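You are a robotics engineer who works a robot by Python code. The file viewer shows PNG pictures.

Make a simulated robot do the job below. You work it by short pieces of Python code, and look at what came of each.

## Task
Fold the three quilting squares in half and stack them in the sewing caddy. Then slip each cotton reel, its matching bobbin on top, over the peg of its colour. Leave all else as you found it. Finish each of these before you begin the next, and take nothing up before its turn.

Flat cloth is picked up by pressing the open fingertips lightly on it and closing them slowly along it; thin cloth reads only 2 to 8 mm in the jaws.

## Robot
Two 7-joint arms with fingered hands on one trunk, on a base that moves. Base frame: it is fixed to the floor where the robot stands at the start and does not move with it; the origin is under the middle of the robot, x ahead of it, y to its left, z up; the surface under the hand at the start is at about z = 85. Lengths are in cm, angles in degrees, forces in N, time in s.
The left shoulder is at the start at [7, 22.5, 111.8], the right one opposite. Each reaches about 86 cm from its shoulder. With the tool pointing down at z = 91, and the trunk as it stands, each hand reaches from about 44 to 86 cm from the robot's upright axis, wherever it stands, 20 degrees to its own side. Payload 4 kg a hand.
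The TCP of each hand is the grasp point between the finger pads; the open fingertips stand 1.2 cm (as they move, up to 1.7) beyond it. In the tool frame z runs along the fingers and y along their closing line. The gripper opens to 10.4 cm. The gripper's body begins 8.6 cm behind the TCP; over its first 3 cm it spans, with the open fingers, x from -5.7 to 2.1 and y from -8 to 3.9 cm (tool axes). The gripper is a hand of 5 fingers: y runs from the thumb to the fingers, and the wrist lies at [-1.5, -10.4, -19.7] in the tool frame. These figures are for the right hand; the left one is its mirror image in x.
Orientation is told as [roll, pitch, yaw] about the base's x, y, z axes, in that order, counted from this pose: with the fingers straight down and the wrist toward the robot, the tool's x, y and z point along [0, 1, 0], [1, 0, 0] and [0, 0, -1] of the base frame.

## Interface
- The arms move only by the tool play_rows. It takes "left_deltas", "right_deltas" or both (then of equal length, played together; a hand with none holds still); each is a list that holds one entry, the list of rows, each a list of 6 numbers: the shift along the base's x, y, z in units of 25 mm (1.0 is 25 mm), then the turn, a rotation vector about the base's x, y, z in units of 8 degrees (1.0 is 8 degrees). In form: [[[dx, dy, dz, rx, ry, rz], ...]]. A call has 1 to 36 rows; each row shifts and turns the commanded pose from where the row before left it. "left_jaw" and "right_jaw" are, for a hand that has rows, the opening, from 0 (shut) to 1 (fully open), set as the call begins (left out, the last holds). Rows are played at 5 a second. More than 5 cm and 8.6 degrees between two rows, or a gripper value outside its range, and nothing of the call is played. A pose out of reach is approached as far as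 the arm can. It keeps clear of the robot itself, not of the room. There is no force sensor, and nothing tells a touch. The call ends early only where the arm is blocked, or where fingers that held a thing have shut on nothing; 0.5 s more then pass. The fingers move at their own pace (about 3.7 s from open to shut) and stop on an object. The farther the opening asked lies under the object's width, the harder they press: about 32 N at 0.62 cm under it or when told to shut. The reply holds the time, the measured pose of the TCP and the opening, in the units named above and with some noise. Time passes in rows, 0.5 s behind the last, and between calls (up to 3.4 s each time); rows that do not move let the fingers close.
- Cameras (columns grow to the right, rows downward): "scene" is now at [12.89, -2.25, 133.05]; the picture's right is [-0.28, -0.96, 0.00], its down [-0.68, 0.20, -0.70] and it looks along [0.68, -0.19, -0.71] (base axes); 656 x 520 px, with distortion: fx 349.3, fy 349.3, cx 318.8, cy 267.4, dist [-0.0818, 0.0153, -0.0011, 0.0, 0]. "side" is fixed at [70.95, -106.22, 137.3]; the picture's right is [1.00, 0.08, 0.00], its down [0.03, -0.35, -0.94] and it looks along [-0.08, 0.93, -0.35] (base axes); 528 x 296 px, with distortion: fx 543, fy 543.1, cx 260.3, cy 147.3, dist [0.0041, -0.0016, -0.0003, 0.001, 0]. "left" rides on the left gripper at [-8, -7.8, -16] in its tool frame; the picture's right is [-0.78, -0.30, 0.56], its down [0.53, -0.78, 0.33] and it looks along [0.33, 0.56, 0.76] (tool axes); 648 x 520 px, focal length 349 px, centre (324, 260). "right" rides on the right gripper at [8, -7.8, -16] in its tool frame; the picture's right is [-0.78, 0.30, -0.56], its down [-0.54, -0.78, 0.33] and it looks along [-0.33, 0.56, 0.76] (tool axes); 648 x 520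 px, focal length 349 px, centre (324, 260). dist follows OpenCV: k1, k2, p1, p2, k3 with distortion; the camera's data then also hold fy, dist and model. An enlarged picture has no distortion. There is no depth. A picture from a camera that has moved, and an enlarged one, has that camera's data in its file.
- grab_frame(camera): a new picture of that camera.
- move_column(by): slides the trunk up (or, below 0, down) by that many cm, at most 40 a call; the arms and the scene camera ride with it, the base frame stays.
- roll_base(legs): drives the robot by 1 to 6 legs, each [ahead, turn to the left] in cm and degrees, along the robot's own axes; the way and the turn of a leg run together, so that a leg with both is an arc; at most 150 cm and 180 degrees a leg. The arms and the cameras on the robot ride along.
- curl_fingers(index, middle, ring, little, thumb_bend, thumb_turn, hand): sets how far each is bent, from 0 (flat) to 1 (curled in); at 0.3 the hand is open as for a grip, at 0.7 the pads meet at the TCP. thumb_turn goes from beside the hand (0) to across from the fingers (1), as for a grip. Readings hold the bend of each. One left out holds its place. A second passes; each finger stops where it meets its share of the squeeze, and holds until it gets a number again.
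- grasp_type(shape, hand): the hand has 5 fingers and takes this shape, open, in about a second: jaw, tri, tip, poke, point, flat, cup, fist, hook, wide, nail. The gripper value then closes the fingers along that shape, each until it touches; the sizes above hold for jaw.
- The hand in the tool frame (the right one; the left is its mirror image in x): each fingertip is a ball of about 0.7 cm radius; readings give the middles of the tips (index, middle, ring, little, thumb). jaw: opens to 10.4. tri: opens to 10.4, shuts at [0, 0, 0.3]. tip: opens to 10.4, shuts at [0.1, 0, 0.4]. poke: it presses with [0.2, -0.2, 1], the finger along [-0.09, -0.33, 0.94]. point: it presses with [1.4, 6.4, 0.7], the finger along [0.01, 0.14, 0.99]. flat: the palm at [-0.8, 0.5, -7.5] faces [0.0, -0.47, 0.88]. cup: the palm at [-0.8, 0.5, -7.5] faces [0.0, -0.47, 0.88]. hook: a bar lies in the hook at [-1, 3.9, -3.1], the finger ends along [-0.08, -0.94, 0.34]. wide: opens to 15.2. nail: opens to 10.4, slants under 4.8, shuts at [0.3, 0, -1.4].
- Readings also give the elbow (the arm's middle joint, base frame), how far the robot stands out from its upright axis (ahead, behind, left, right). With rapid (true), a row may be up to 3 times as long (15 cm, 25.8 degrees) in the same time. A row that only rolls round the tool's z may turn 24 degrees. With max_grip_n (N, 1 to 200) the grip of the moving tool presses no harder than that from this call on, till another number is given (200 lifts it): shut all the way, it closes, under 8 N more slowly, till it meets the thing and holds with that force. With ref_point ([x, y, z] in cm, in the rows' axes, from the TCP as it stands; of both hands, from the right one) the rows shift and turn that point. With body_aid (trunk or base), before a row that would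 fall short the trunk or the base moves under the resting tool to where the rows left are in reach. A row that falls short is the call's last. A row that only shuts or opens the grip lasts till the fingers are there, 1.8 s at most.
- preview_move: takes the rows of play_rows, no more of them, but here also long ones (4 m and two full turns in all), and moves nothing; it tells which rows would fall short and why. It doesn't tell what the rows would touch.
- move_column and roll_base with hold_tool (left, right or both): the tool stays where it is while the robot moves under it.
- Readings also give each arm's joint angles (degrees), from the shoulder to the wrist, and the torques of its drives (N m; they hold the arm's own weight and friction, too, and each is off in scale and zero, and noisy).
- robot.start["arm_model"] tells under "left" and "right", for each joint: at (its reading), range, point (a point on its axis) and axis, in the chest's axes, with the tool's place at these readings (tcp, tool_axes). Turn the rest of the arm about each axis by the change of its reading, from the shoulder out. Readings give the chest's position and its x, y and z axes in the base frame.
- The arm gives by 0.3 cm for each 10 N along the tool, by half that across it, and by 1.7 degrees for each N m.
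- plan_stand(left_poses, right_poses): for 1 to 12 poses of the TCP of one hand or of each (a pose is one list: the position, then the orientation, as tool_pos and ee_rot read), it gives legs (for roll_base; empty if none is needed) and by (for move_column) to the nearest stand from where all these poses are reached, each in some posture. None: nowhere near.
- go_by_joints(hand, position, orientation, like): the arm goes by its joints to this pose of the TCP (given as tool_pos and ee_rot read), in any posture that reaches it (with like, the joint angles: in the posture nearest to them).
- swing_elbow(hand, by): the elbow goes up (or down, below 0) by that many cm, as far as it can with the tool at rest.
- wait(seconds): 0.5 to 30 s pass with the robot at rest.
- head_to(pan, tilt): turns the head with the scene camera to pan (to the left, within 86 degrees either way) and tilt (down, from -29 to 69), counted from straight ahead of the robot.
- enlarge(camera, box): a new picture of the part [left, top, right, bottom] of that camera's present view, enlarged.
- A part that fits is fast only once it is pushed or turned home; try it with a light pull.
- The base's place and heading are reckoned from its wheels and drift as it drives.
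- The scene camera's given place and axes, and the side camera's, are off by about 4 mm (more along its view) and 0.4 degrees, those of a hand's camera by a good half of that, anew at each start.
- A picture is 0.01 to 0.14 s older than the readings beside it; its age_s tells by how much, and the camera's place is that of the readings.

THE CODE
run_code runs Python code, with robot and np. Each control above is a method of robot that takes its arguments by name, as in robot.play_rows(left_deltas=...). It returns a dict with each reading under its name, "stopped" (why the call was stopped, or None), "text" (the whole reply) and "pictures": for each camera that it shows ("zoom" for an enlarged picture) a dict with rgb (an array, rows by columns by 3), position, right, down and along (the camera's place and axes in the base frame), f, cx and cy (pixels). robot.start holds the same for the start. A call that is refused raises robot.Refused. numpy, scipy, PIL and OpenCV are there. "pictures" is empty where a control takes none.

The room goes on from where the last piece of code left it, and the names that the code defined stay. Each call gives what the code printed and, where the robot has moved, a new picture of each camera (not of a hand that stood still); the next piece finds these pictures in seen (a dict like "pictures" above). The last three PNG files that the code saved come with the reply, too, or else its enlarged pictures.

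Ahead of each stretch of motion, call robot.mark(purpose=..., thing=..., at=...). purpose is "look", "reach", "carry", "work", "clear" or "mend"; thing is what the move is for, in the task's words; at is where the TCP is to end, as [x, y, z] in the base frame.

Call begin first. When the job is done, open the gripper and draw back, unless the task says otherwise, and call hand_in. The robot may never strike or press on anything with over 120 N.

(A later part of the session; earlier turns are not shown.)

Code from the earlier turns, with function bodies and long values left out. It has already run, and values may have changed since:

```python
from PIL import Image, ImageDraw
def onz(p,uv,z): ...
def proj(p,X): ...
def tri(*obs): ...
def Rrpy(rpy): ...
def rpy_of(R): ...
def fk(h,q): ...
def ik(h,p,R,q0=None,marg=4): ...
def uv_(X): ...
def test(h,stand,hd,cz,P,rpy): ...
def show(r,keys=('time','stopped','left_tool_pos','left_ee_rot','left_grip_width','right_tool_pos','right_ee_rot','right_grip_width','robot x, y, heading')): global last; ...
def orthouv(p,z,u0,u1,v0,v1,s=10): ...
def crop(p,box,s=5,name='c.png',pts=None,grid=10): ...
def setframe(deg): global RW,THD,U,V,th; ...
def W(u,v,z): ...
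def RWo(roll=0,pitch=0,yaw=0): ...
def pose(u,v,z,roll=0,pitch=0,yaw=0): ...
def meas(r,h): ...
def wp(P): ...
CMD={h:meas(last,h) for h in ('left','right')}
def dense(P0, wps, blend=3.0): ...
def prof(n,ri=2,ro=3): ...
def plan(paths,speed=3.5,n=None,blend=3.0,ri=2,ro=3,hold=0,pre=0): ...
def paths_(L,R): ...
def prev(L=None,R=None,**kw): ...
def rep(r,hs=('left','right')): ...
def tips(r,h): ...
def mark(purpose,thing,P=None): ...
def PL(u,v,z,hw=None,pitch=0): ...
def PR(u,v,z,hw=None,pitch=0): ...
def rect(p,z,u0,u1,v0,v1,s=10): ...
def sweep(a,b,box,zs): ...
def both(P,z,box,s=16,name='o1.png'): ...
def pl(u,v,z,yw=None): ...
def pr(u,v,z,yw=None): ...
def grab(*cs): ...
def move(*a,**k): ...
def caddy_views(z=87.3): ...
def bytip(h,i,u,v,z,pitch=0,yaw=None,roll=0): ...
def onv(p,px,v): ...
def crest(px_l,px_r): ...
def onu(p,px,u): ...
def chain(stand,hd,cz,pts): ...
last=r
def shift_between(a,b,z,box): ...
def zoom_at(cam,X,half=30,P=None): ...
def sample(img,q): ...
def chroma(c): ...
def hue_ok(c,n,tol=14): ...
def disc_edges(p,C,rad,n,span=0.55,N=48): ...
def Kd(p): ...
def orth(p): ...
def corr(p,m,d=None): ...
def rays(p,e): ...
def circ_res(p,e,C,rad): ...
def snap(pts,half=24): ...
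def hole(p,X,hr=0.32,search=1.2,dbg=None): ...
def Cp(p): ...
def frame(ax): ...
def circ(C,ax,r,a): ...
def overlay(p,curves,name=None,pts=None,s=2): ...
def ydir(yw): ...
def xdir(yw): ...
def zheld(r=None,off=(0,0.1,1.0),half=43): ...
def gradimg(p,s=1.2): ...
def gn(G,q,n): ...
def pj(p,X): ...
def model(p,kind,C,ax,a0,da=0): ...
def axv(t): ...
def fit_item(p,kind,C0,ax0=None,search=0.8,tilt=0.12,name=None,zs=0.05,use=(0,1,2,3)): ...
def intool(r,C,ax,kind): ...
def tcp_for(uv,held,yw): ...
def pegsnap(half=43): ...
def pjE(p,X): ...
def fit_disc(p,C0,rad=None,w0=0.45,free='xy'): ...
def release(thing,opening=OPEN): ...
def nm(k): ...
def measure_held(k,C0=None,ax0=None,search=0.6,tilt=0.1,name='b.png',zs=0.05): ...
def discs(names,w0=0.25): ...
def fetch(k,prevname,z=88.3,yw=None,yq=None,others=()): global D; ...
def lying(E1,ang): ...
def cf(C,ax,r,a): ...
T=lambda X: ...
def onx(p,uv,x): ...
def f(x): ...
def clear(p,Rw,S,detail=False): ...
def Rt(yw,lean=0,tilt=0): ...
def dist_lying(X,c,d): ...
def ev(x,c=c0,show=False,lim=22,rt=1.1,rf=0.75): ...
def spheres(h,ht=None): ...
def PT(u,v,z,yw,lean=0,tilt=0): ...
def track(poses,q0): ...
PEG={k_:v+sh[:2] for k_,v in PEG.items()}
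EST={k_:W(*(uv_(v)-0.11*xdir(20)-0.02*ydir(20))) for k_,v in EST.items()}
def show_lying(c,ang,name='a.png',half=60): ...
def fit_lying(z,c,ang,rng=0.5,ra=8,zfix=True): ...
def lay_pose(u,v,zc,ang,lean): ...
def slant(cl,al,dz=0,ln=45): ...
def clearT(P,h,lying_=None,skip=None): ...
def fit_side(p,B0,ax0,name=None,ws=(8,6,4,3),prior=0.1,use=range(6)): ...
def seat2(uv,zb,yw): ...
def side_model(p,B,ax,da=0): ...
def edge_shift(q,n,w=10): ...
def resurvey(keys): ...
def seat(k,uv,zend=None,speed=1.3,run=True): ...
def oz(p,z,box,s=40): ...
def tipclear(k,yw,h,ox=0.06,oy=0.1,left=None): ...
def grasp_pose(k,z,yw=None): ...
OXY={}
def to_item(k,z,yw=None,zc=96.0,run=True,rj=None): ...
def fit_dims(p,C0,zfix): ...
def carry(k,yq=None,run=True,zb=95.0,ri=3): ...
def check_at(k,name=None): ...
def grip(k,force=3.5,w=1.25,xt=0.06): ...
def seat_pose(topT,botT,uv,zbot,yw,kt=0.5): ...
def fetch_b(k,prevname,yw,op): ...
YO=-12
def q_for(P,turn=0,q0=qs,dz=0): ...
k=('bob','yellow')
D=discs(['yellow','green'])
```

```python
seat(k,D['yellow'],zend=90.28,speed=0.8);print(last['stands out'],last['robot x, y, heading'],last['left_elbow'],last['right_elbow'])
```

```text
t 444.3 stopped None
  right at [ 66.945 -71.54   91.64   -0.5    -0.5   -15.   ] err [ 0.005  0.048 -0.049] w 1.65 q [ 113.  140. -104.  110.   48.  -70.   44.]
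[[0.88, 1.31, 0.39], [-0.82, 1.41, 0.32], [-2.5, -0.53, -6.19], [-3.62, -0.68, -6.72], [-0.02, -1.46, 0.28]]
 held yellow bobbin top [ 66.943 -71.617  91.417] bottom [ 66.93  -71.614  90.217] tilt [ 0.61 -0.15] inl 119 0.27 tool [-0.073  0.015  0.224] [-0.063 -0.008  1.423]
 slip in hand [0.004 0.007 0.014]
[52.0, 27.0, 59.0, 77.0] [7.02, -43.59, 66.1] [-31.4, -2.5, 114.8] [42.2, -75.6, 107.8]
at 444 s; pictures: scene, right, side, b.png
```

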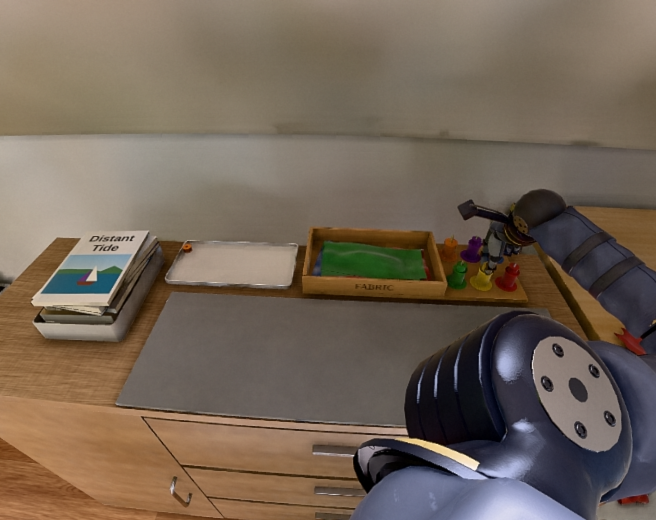

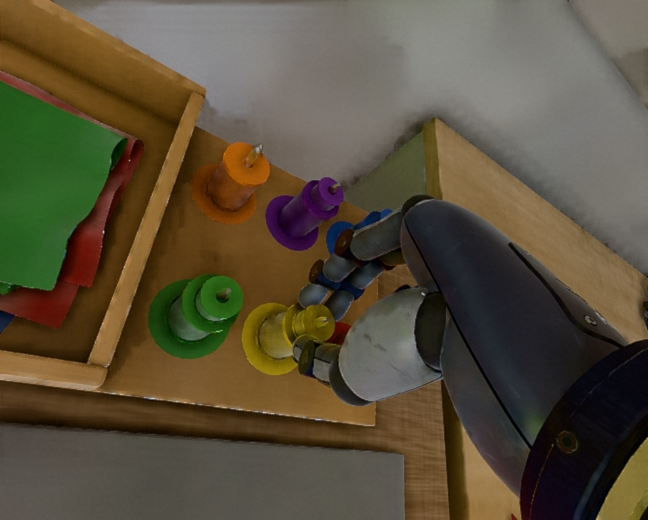

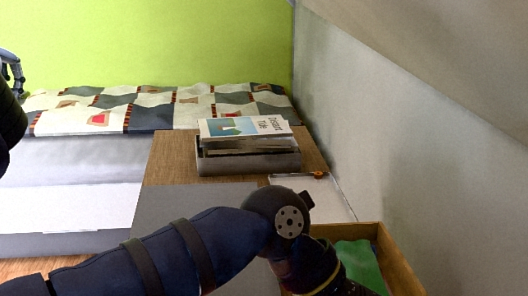

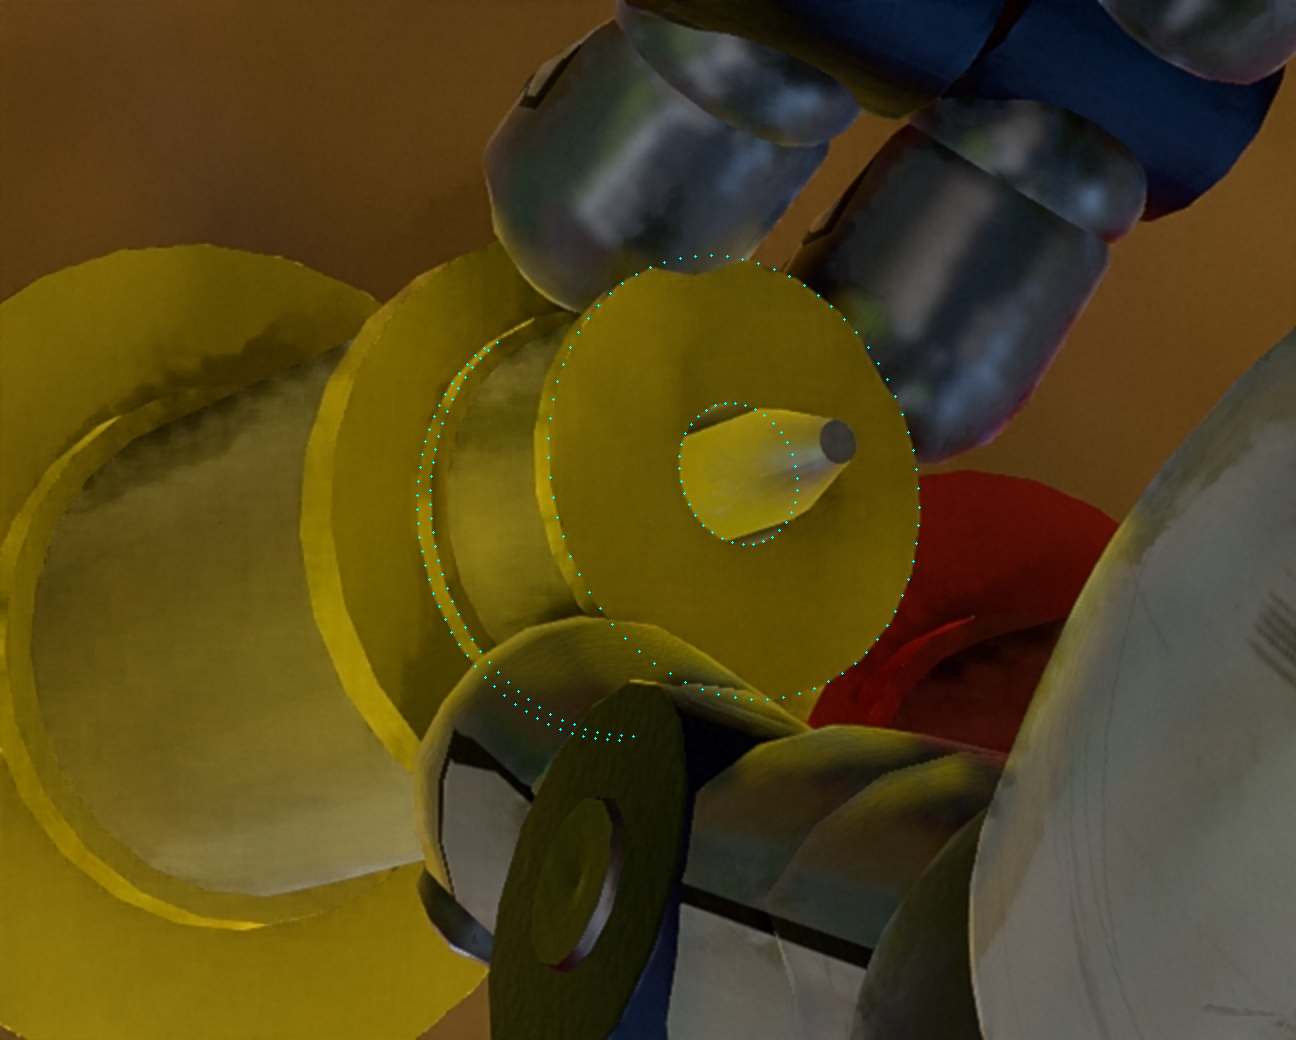

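```python
pl_=grab('left')['left'];Image.fromarray(pl_['rgb']).save('a.png');print(pl_['position'],pl_['along'])
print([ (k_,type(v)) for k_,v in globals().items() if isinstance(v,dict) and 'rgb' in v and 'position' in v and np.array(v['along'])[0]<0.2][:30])
import os;print(sorted(os.listdir('.'))[:60])
```

```text
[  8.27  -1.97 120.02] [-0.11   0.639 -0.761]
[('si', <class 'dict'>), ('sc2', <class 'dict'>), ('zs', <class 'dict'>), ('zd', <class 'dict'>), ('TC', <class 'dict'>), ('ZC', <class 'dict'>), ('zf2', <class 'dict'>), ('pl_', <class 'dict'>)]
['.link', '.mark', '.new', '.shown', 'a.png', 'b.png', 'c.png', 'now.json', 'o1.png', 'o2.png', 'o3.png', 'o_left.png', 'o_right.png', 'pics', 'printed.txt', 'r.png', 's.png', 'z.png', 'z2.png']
at 444 s; pictures: a.png
```

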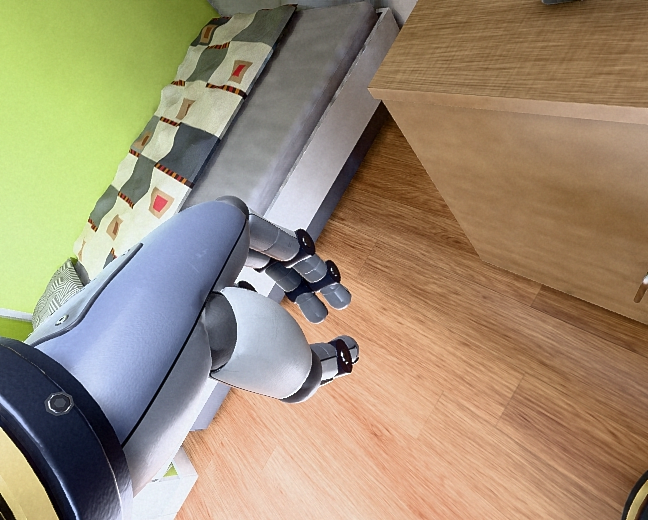

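```python
print(proj(pl_,[-40,-13,0]))
release('yellow bobbin',2.5/10.4)
c=wp(CMD['right']);up=pr(c[0],c[1],96.5,c[5]);mark('clear','yellow bobbin',up)
r=move(R=up,speed=2.2,ri=2,ro=1)
k=('bob','orange');G=grasp_pose(k,86.62,YO);mark('reach','orange bobbin',G)
r=robot.roll_base(legs=[[0,14]]);last=r;print(r['stopped'],r['robot x, y, heading'],r['time'])
for h in ('left','right'): CMD[h]=meas(r,h)
print(wp(CMD['right']),r['right_joint angles'])
g=wp(G);path=[pr(g[0],g[1],95.5,YO),pr(g[0],g[1],88.5,YO)];kw=dict(blend=4.5,speed=3.8,ri=3,ro=7)
prev(R=path+[G],**kw)
D=discs(['green','yellow','orange'],w0=0.5) if False else None
```

```text
[492.808 583.582]
t 445.8 stopped None
  right at [ 66.965 -71.544  91.62   -0.5    -0.5   -15.   ] err [ 0.024  0.045 -0.069] w 2.46 q [ 113.  140. -104.  110.   48.  -70.   44.]
t 446.8 stopped None
  right at [ 66.877 -71.579  96.43   -0.2     0.    -15.   ] err [-0.063  0.01  -0.07 ] w 2.46 q [111. 138. -95. 110.  54. -76.  42.]
None [7.21, -43.23, 80.6] 448.4
[ 71.586 -53.847  96.44   -0.2     0.1    -0.7  ] [110.9, 138.3, -95.2, 110.2, 53.6, -75.9, 42.1]
21 rows: every row is in reach
right fingertips at the last pose, as now bent (base frame): [[76.5, 11.7, 86.2], [76.5, 10.0, 86.2], [73.8, 8.3, 92.2], [73.5, 7.3, 92.8], [72.5, 10.9, 86.3]]
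at 448 s; pictures: scene, right, left, side
```

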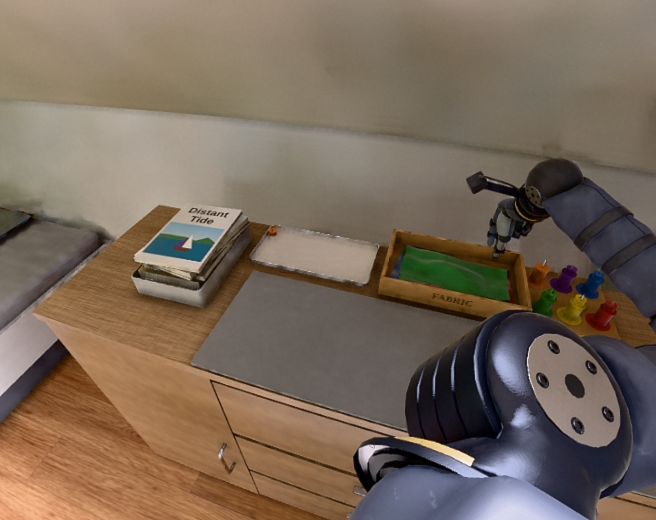

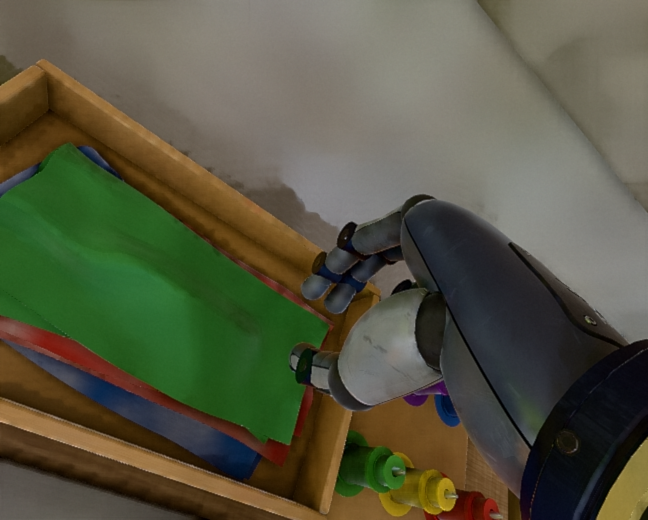

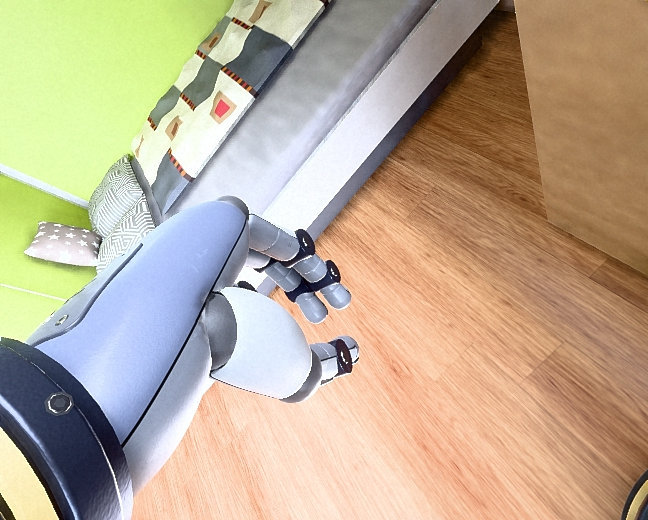

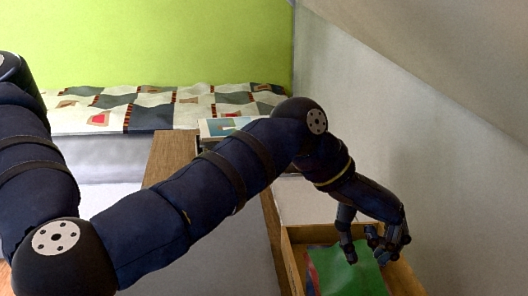

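```python
dr=[]
for n in ('green','yellow'):
    p=Cp(zoom_at('right',W(*PEG[n],86.5),62));x,E=fit_disc(p,W(*PEG[n],86.1),w0=0.45);d_=uv_(x[:3])[:2]-PEG[n];print(n,len(E),d_);dr.append(d_)
dr=np.mean(dr,0)
if np.abs(dr).max()<0.45:
    G=grasp_pose(k,86.62,YO);g=wp(G)+np.r_[dr*0.7,0,0,0,0]
    r=move(R=[pr(g[0],g[1],95.5,YO),pr(g[0],g[1],88.5,YO)],**kw);print(r['right_fingertips'])
    z=Cp(zoom_at('right',EST[k],50));C,ax,n,e=fit_item(z,'bob',EST[k],zs=0.01,name='a.png');print(uv_(C),n,e,intool(last,C,ax,'bob')[0])
```

```text
green 66 [0.028 0.113]
yellow 79 [0.037 0.117]
t 452.9 stopped None
  right at [ 75.252  -2.739  88.44   -0.1    -0.1   -11.8  ] err [ 0.009  0.    -0.06 ] w 2.46 q [  90.   43. -115.   42.   70.  -70.   91.]
[[0.86, 1.88, 0.36], [-0.87, 1.99, 0.35], [-2.46, -0.74, -5.64], [-3.58, -0.89, -6.24], [-0.01, -1.95, 0.31]]
[75.253 -2.588 86.203] 118 0.31 [ 0.153 -0.034  2.236]
at 453 s; pictures: scene, right, side, a.png
```

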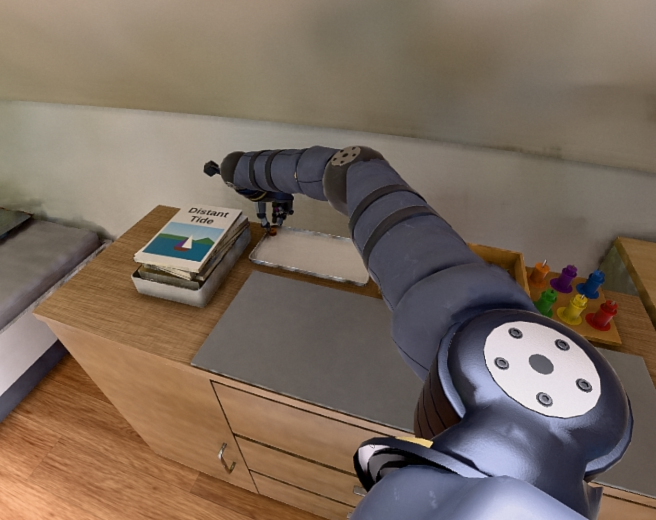

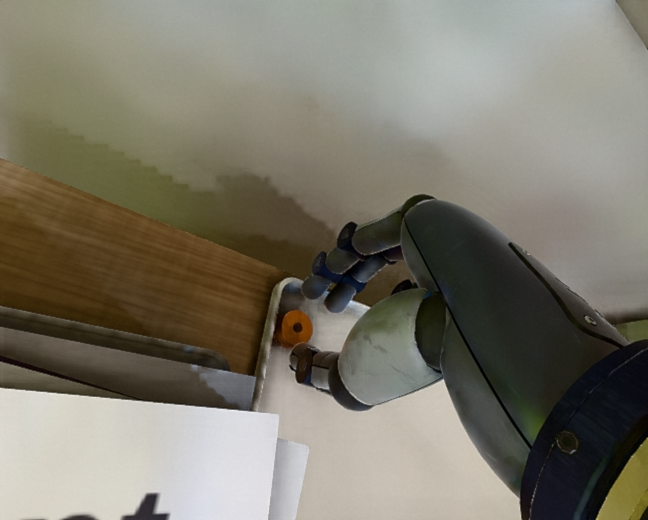

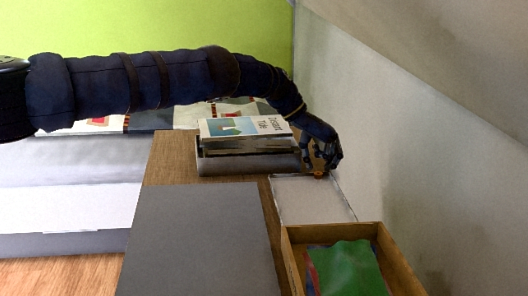

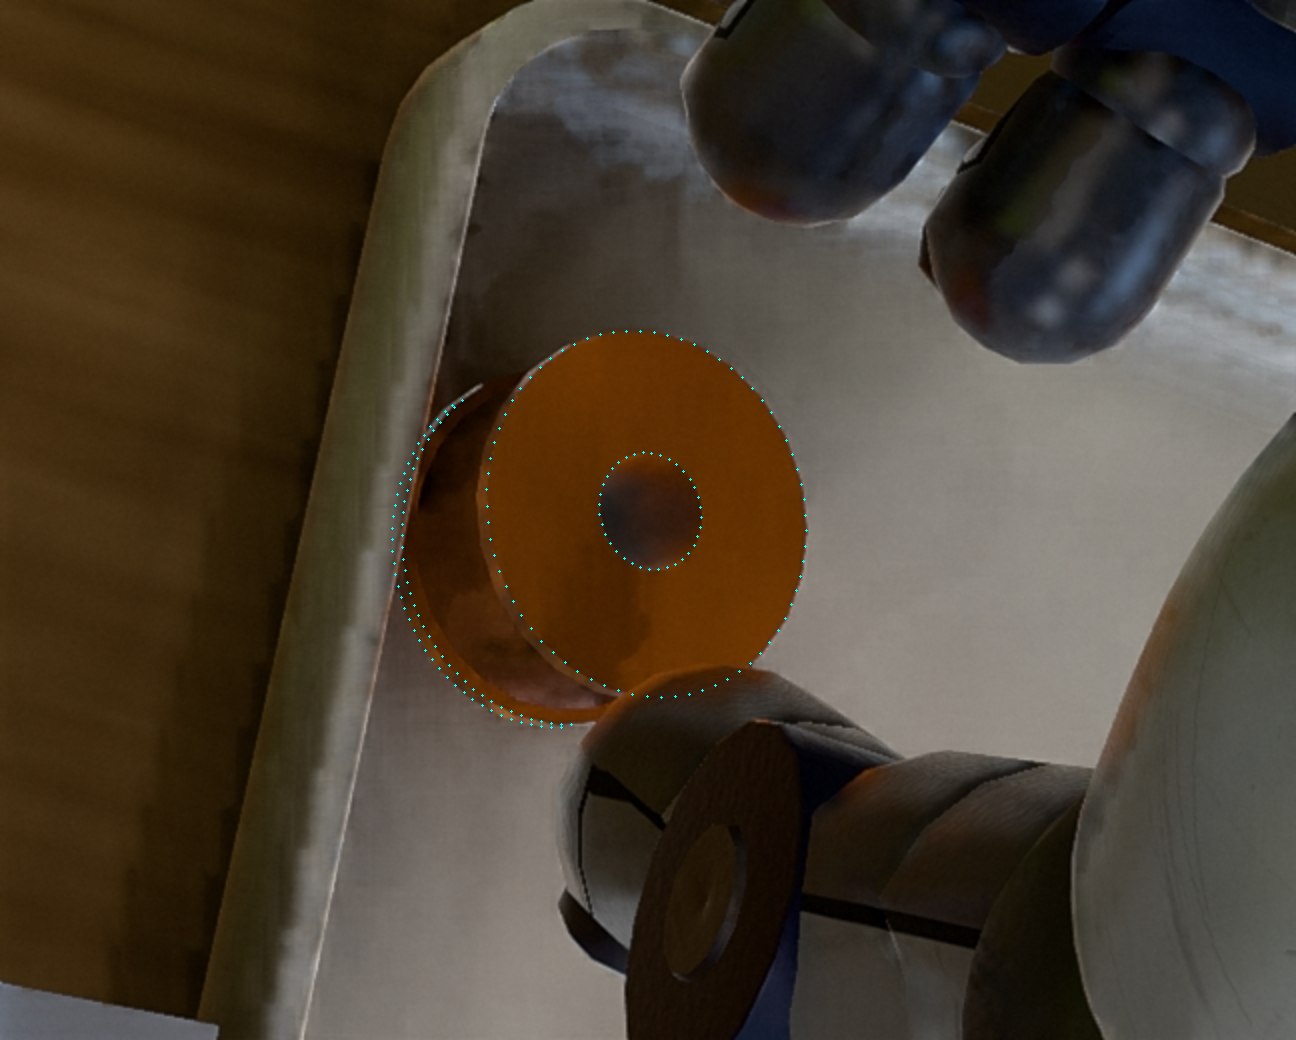

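```python
EST[k]=onz(z,hole(z,C,hr=.33,search=.4)[0],86.28);print(uv_(EST[k]))
pp,R=meas(last,'right');e=pp-CMD['right'][0];OXY['orange']=(0.14,0.07);G=grasp_pose(k,86.62,YO);G=(G[0]-0.6*e,G[1])
r=move(R=[(G[0]+np.array([0,0,1.3]),G[1]),G],speed=0.6,ri=1,ro=2,blend=0.3);print(r['right_fingertips'])
z=Cp(zoom_at('right',EST[k],50));C=onz(z,hole(z,EST[k],hr=.33,search=.4)[0],86.28);pp,R=meas(last,'right');t=R.T@(C-pp);print(uv_(C),t)
Image.fromarray(z['rgb']).resize((1296,1040),Image.BICUBIC).save('c.png')
if pp[2]<86.75 and abs(t[0]-.12)<0.15:
    EST[k]=C;r=move(R=CMD['right'],rj=1.25/10.4,grip=3.5,n=1,hold=3);print(r['right_fingertips']);measure_held(k,EST[k],name='a.png',zs=0.02)
```

```text
[75.219 -2.552 86.28 ]
t 454.1 stopped None
  right at [ 75.11   -2.683  86.67   -0.1    -0.1   -11.8  ] err [-0.007 -0.008  0.014] w 2.46 q [  87.   42. -115.   41.   70.  -68.   92.]
[[0.86, 1.88, 0.36], [-0.87, 1.99, 0.35], [-2.46, -0.74, -5.64], [-3.58, -0.89, -6.24], [-0.01, -1.95, 0.31]]
[75.21  -2.561 86.28 ] [0.141 0.072 0.39 ]
t 455.5 stopped None
  right at [ 75.118  -2.694  86.68   -0.1    -0.1   -11.8  ] err [ 0.001 -0.019  0.024] w 1.57 q [  87.   42. -115.   41.   70.  -68.   92.]
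[[0.93, 1.52, 0.35], [-0.89, 1.46, 0.47], [-2.53, -0.75, -6.0], [-3.7, -0.73, -6.51], [-0.12, -1.46, 0.27]]
 held orange bobbin top [75.255 -2.629 86.29 ] bottom [75.233 -2.613 85.09 ] tilt [ 1.01 -0.74] inl 130 0.38 tool [0.093 0.12  0.39 ] [0.106 0.094 1.589]
at 456 s; pictures: scene, right, side, c.png, a.png
```

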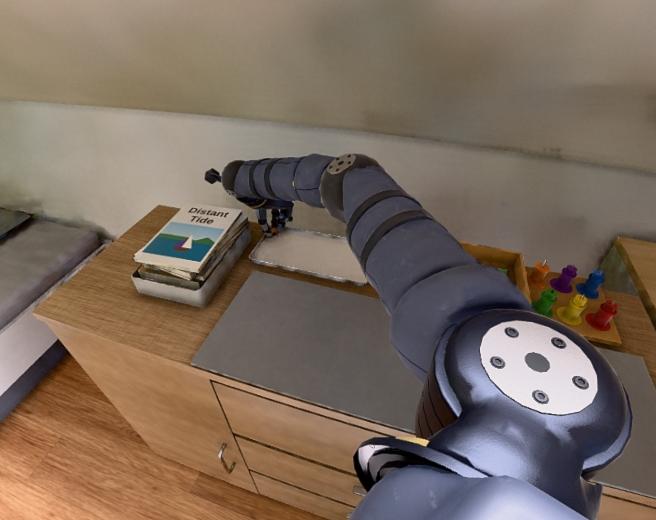

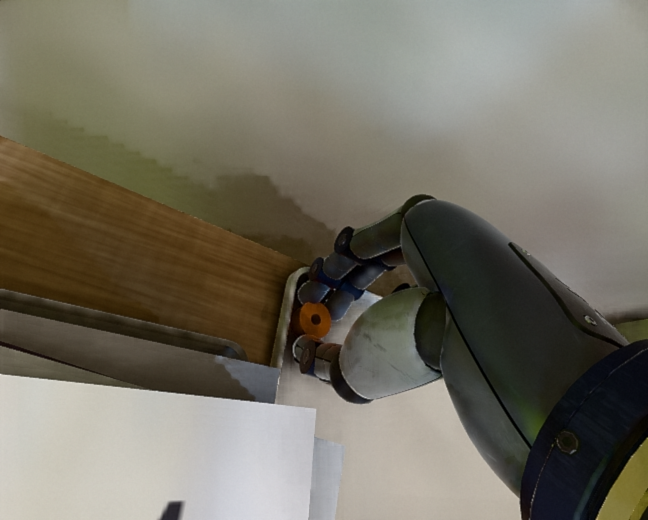

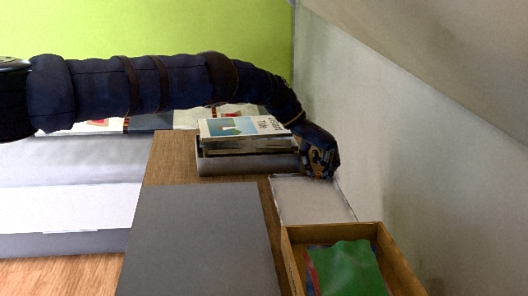

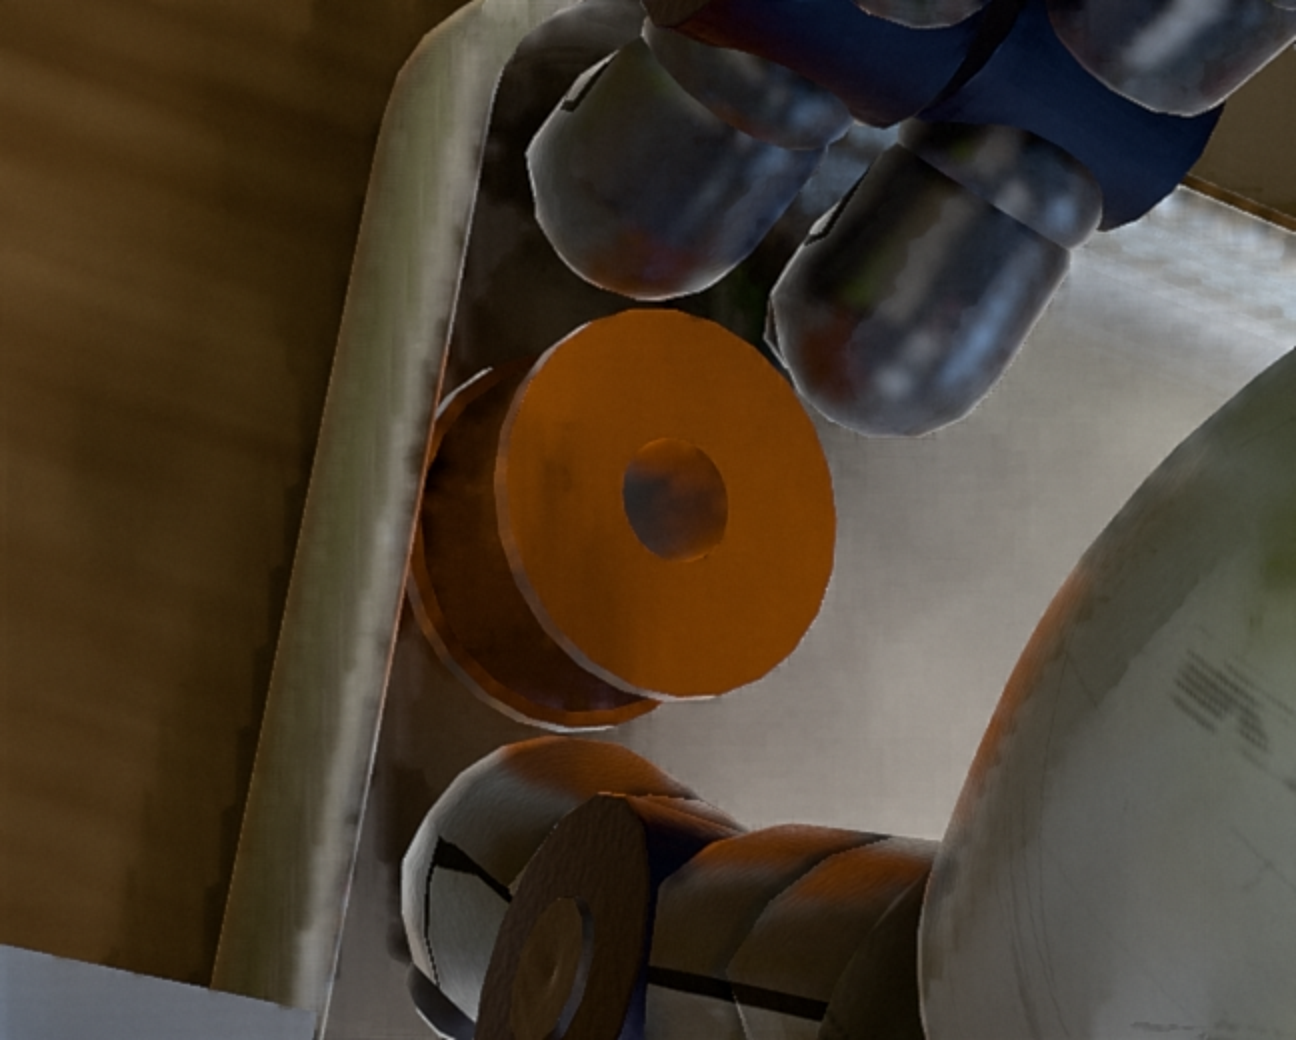

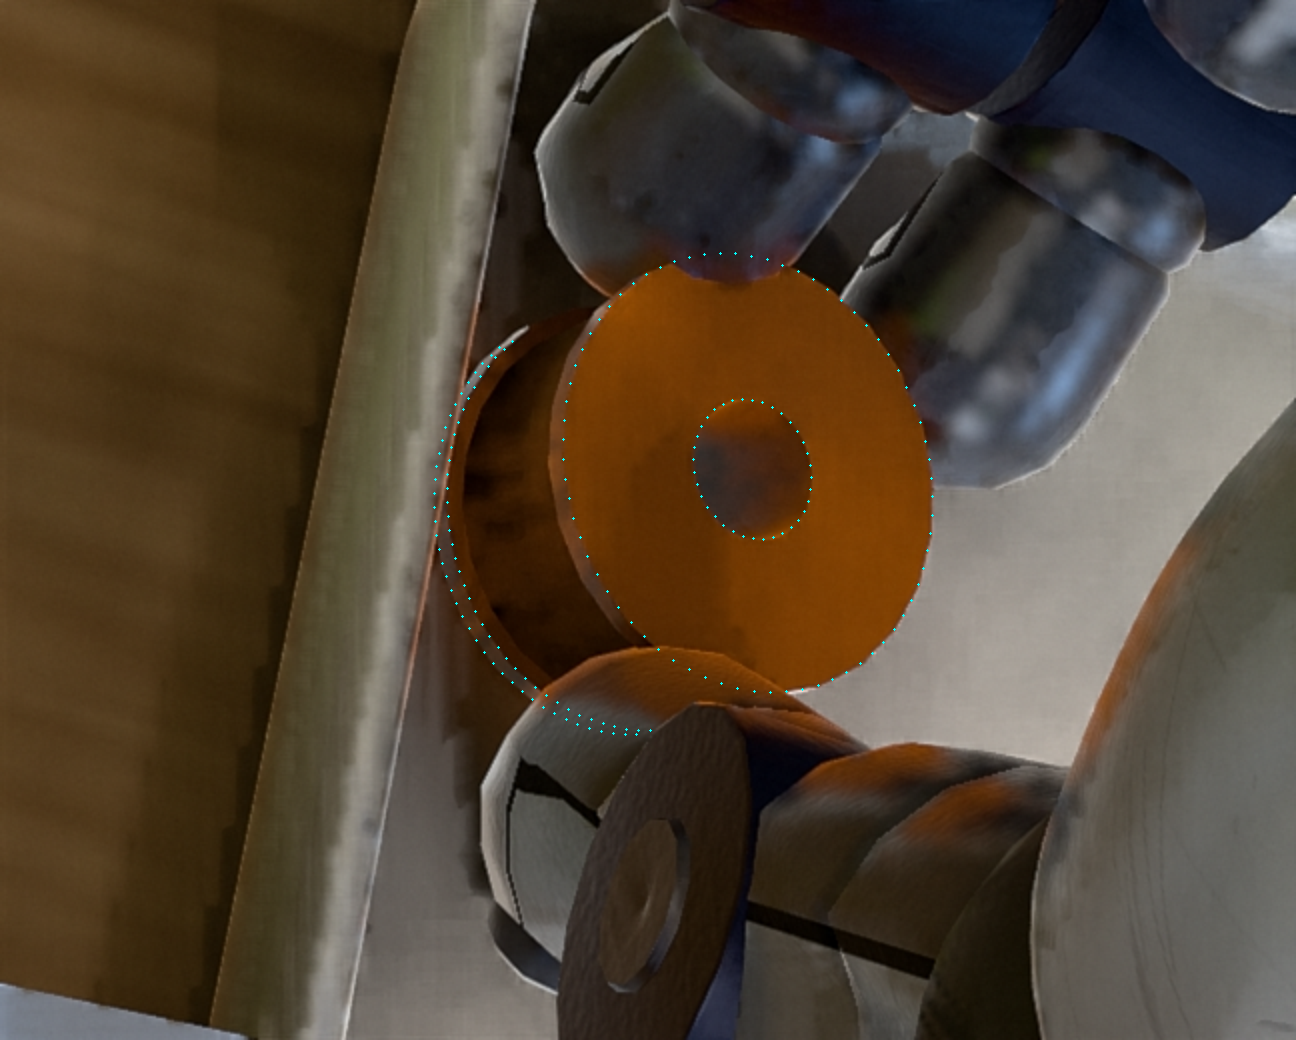

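```python
PEG={n:v+np.array([0.04,0.115]) for n,v in PEG.items()}
if 'every row is in reach' in carry(k,-20,run=False,ri=5)['text']:
    carry(k,-20,ri=5);measure_held(k,zs=0.1);D=discs(['orange','green']);seat(k,D['orange'],zend=90.28,speed=0.8,run=False)
```

```text
26 rows: every row is in reach
right fingertips at the last pose, as now bent (base frame): [[88.4, -50.5, 94.4], [88.1, -52.3, 94.4], [85.6, -53.5, 100.8], [85.4, -54.7, 101.4], [85.3, -51.0, 94.5]]
t 461.1 stopped None
  right at [ 76.085 -66.06   94.8    -0.4    -0.6   -19.7  ] err [-0.006 -0.075  0.061] w 1.57 q [115. 139. -93.  93.  47. -75.  42.]
[[0.93, 1.52, 0.35], [-0.84, 1.45, 0.36], [-2.45, -0.62, -6.15], [-3.67, -0.71, -6.66], [-0.12, -1.46, 0.27]]
 held orange bobbin top [ 76.24  -65.999  94.431] bottom [ 76.232 -66.039  93.231] tilt [0.37 1.9 ] inl 137 0.29 tool [0.112 0.121 0.37 ] [0.081 0.115 1.569]
 disc orange 104 [ 76.179 -65.929] [-0.052  0.006]
 disc green 74 [ 66.97 -65.91] [-0.047 -0.004]
[[ 76.24 -65.96  93.17   0.33   1.82]
 [ 76.22 -65.95  93.07   0.35   1.53]
 [ 76.2  -65.91  92.85   0.39   0.95]
 [ 76.18 -65.9   92.42   0.4    0.66]
 [ 76.18 -65.9   91.81   0.4    0.66]
 [ 76.18 -65.9   91.05   0.4    0.66]
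 [ 76.18 -65.9   90.54   0.4    0.66]
 [ 76.18 -65.9   90.28   0.4    0.66]]
7 rows: every row is in reach
right fingertips at the last pose, as now bent (base frame): [[88.3, -50.5, 91.5], [88.0, -52.3, 91.6], [85.7, -53.6, 98.0], [85.4, -54.8, 98.5], [85.2, -51.0, 91.6]]
at 461 s; pictures: scene, right, side, b.png
```

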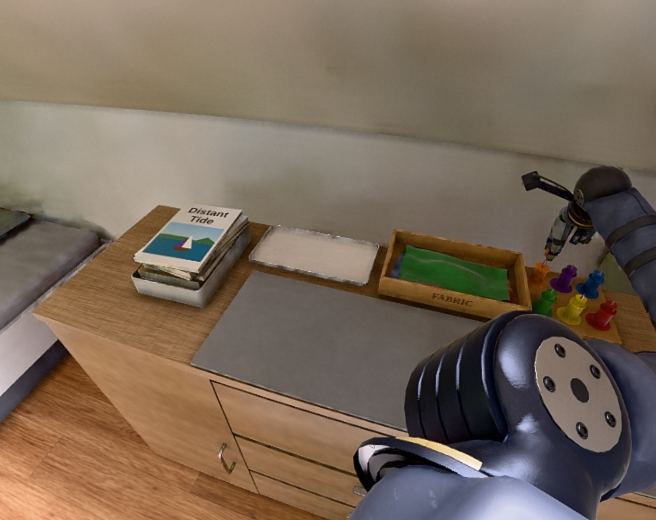

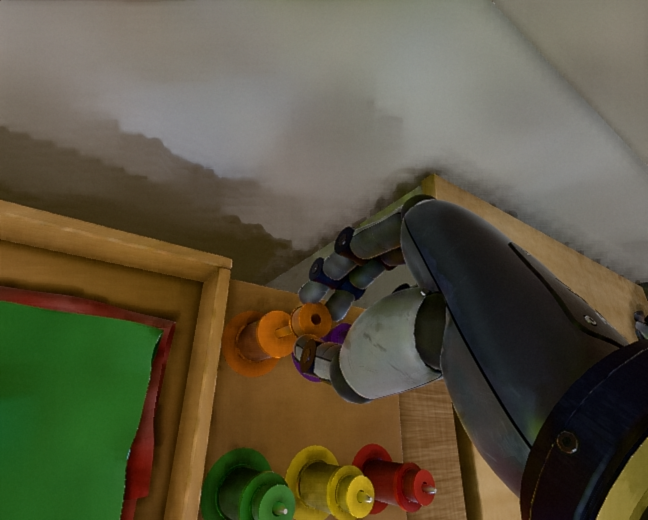

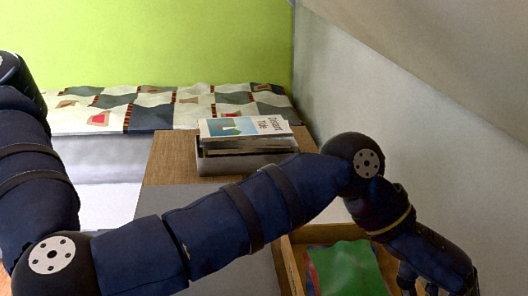

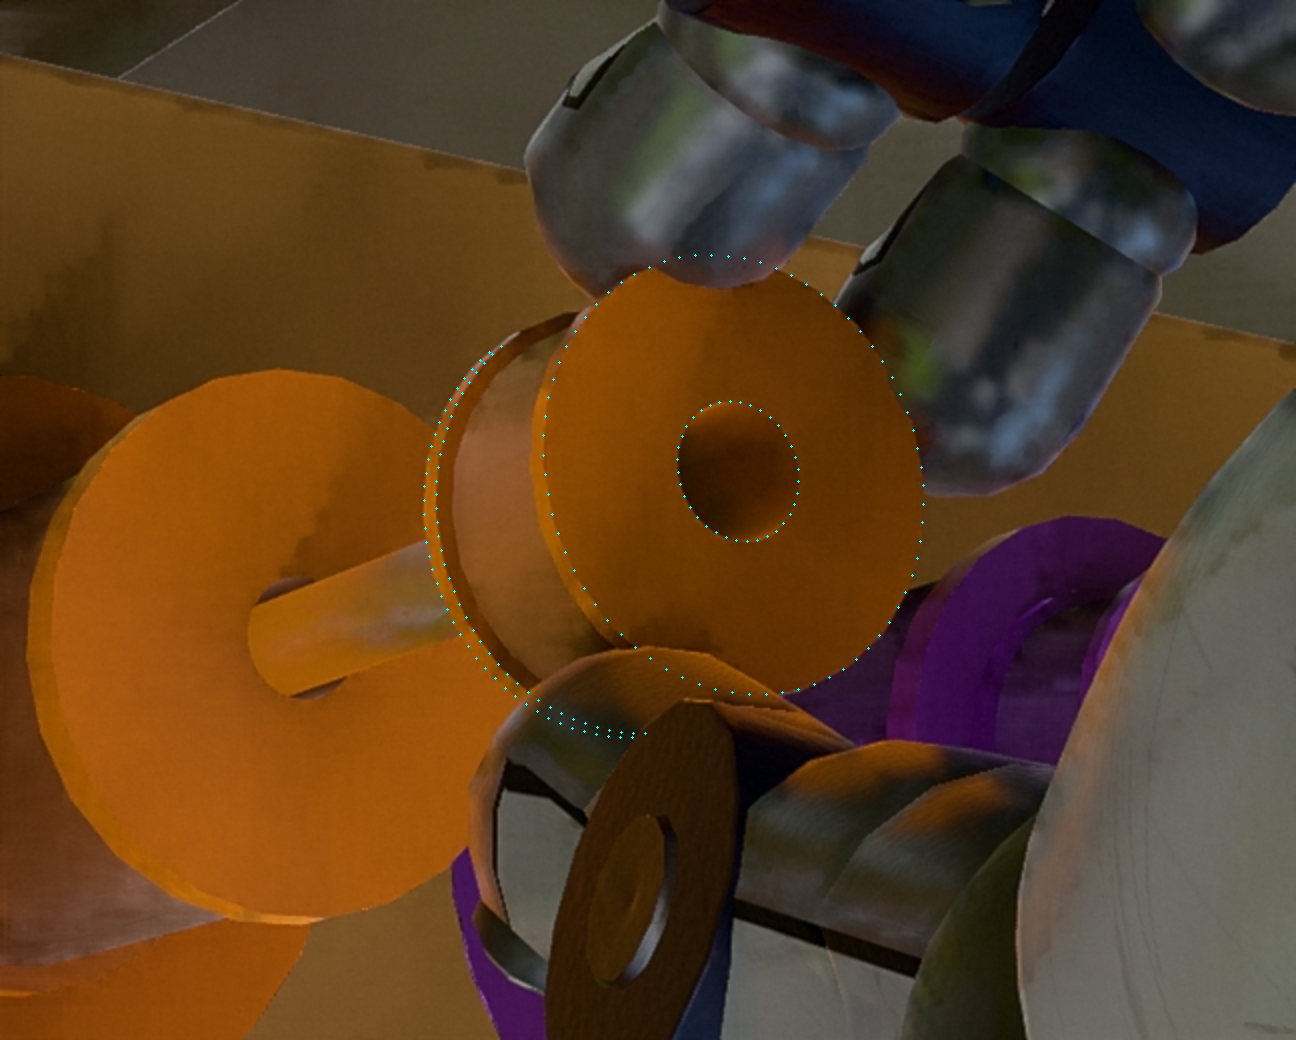

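```python
print(k, D['orange'])
r=seat(k,D['orange'],zend=90.22,speed=0.8)
try:
    print(r['stopped'])
except Exception as e: print(r)
zoom_at('scene',W(76,-66,91),43)
```

```text
('bob', 'orange') [ 76.179 -65.929]
t 462.8 stopped None
  right at [ 76.106 -66.003  91.83    0.7    -0.4   -19.7  ] err [ 0.072 -0.053  0.042] w 1.49 q [117. 141. -97.  92.  46. -71.  43.]
[[0.93, 1.52, 0.35], [-0.93, 1.46, 0.37], [-2.45, -0.62, -6.15], [-3.67, -0.71, -6.66], [0.0, -1.5, 0.37]]
 held orange bobbin top [ 76.248 -65.935  91.462] bottom [ 76.241 -65.884  90.263] tilt [ 0.35 -2.46] inl 128 0.3 tool [0.107 0.109 0.371] [0.139 0.076 1.57 ]
 slip in hand [-0.005 -0.012  0.001]
(array([ 86.898, -51.088,  91.462]), array([ 0.014, -0.041,  0.999]), 128)
at 463 s; pictures: scene, right, side, b.png
```

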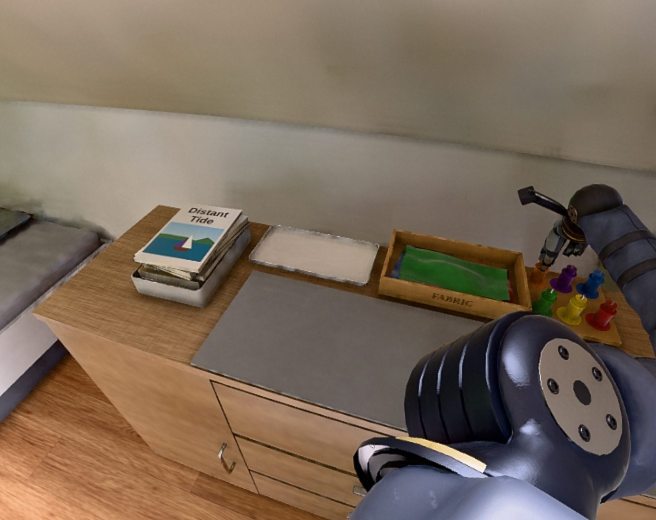

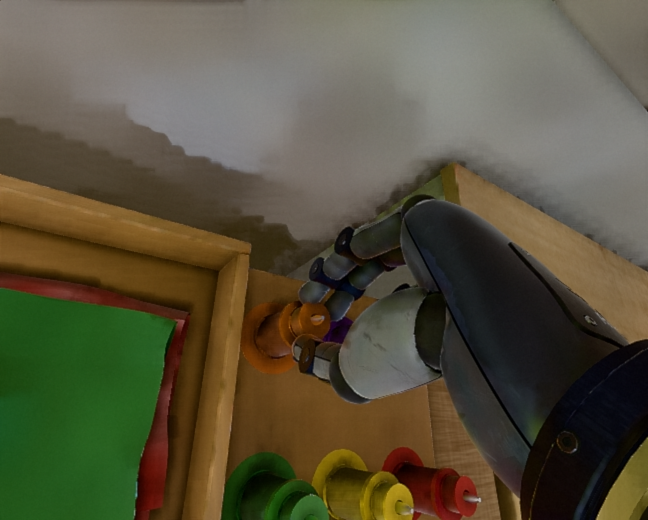

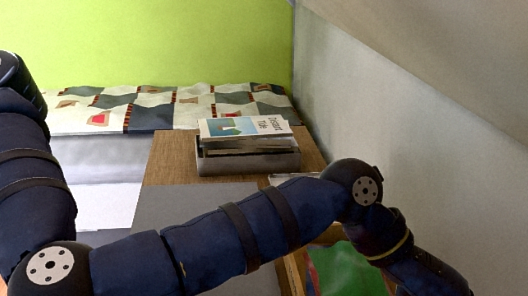

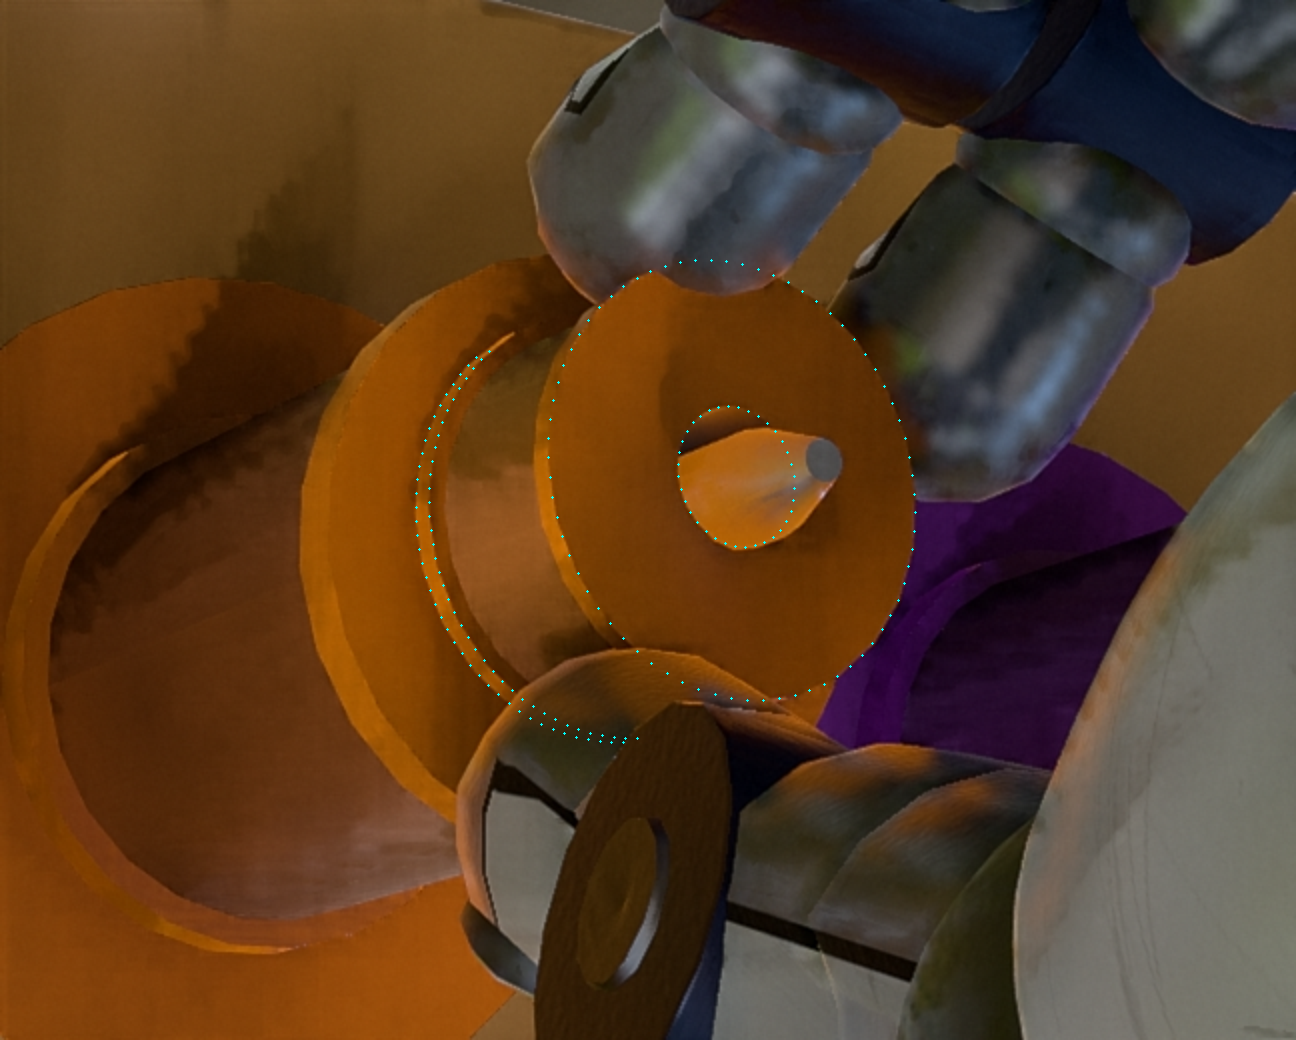

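```python
c=wp(CMD['right']);print(c)
up=(CMD['right'][0]+np.array([0,0,6.5]),CMD['right'][1])
prev(R=[up,pr(62,-48,104,0)])
```

```text
[ 76.034 -65.95   91.788   0.757  -0.154 -20.001]
11 rows: every row is in reach
right fingertips at the last pose, as now bent (base frame): [[71.0, -34.9, 103.7], [71.3, -36.6, 103.7], [69.5, -38.6, 110.2], [69.7, -39.8, 110.8], [68.2, -36.3, 103.8]]
at 463 s; pictures: scene, side
```

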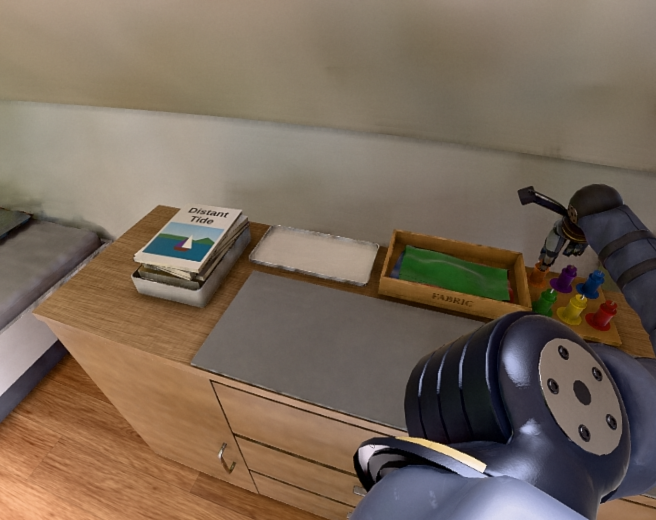

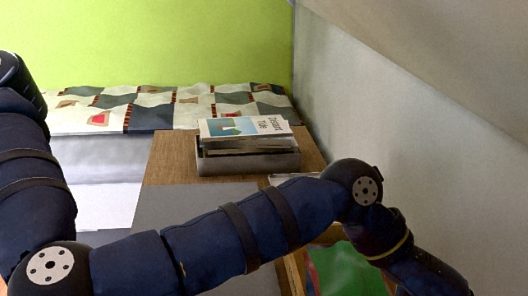

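```python
release('orange bobbin',opening=4.8/10.4)
up=(CMD['right'][0]+np.array([0,0,5.5]),CMD['right'][1])
end=pr(62,-48,104,0)
mark('clear','orange bobbin',end)
move(R=[up,end])
```

```text
t 464.6 stopped None
  right at [ 76.107 -65.993  91.83    0.7    -0.3   -19.7  ] err [ 0.073 -0.043  0.042] w 4.72 q [117. 141. -97.  92.  46. -72.  43.]
t 467.2 stopped None
  right at [ 62.    -48.021 104.03    0.      0.1    -0.2  ] err [-0.    -0.021  0.03 ] w 4.72 q [112. 137. -83. 132.  60. -98.  54.]
at 467 s; pictures: scene, right, side
```

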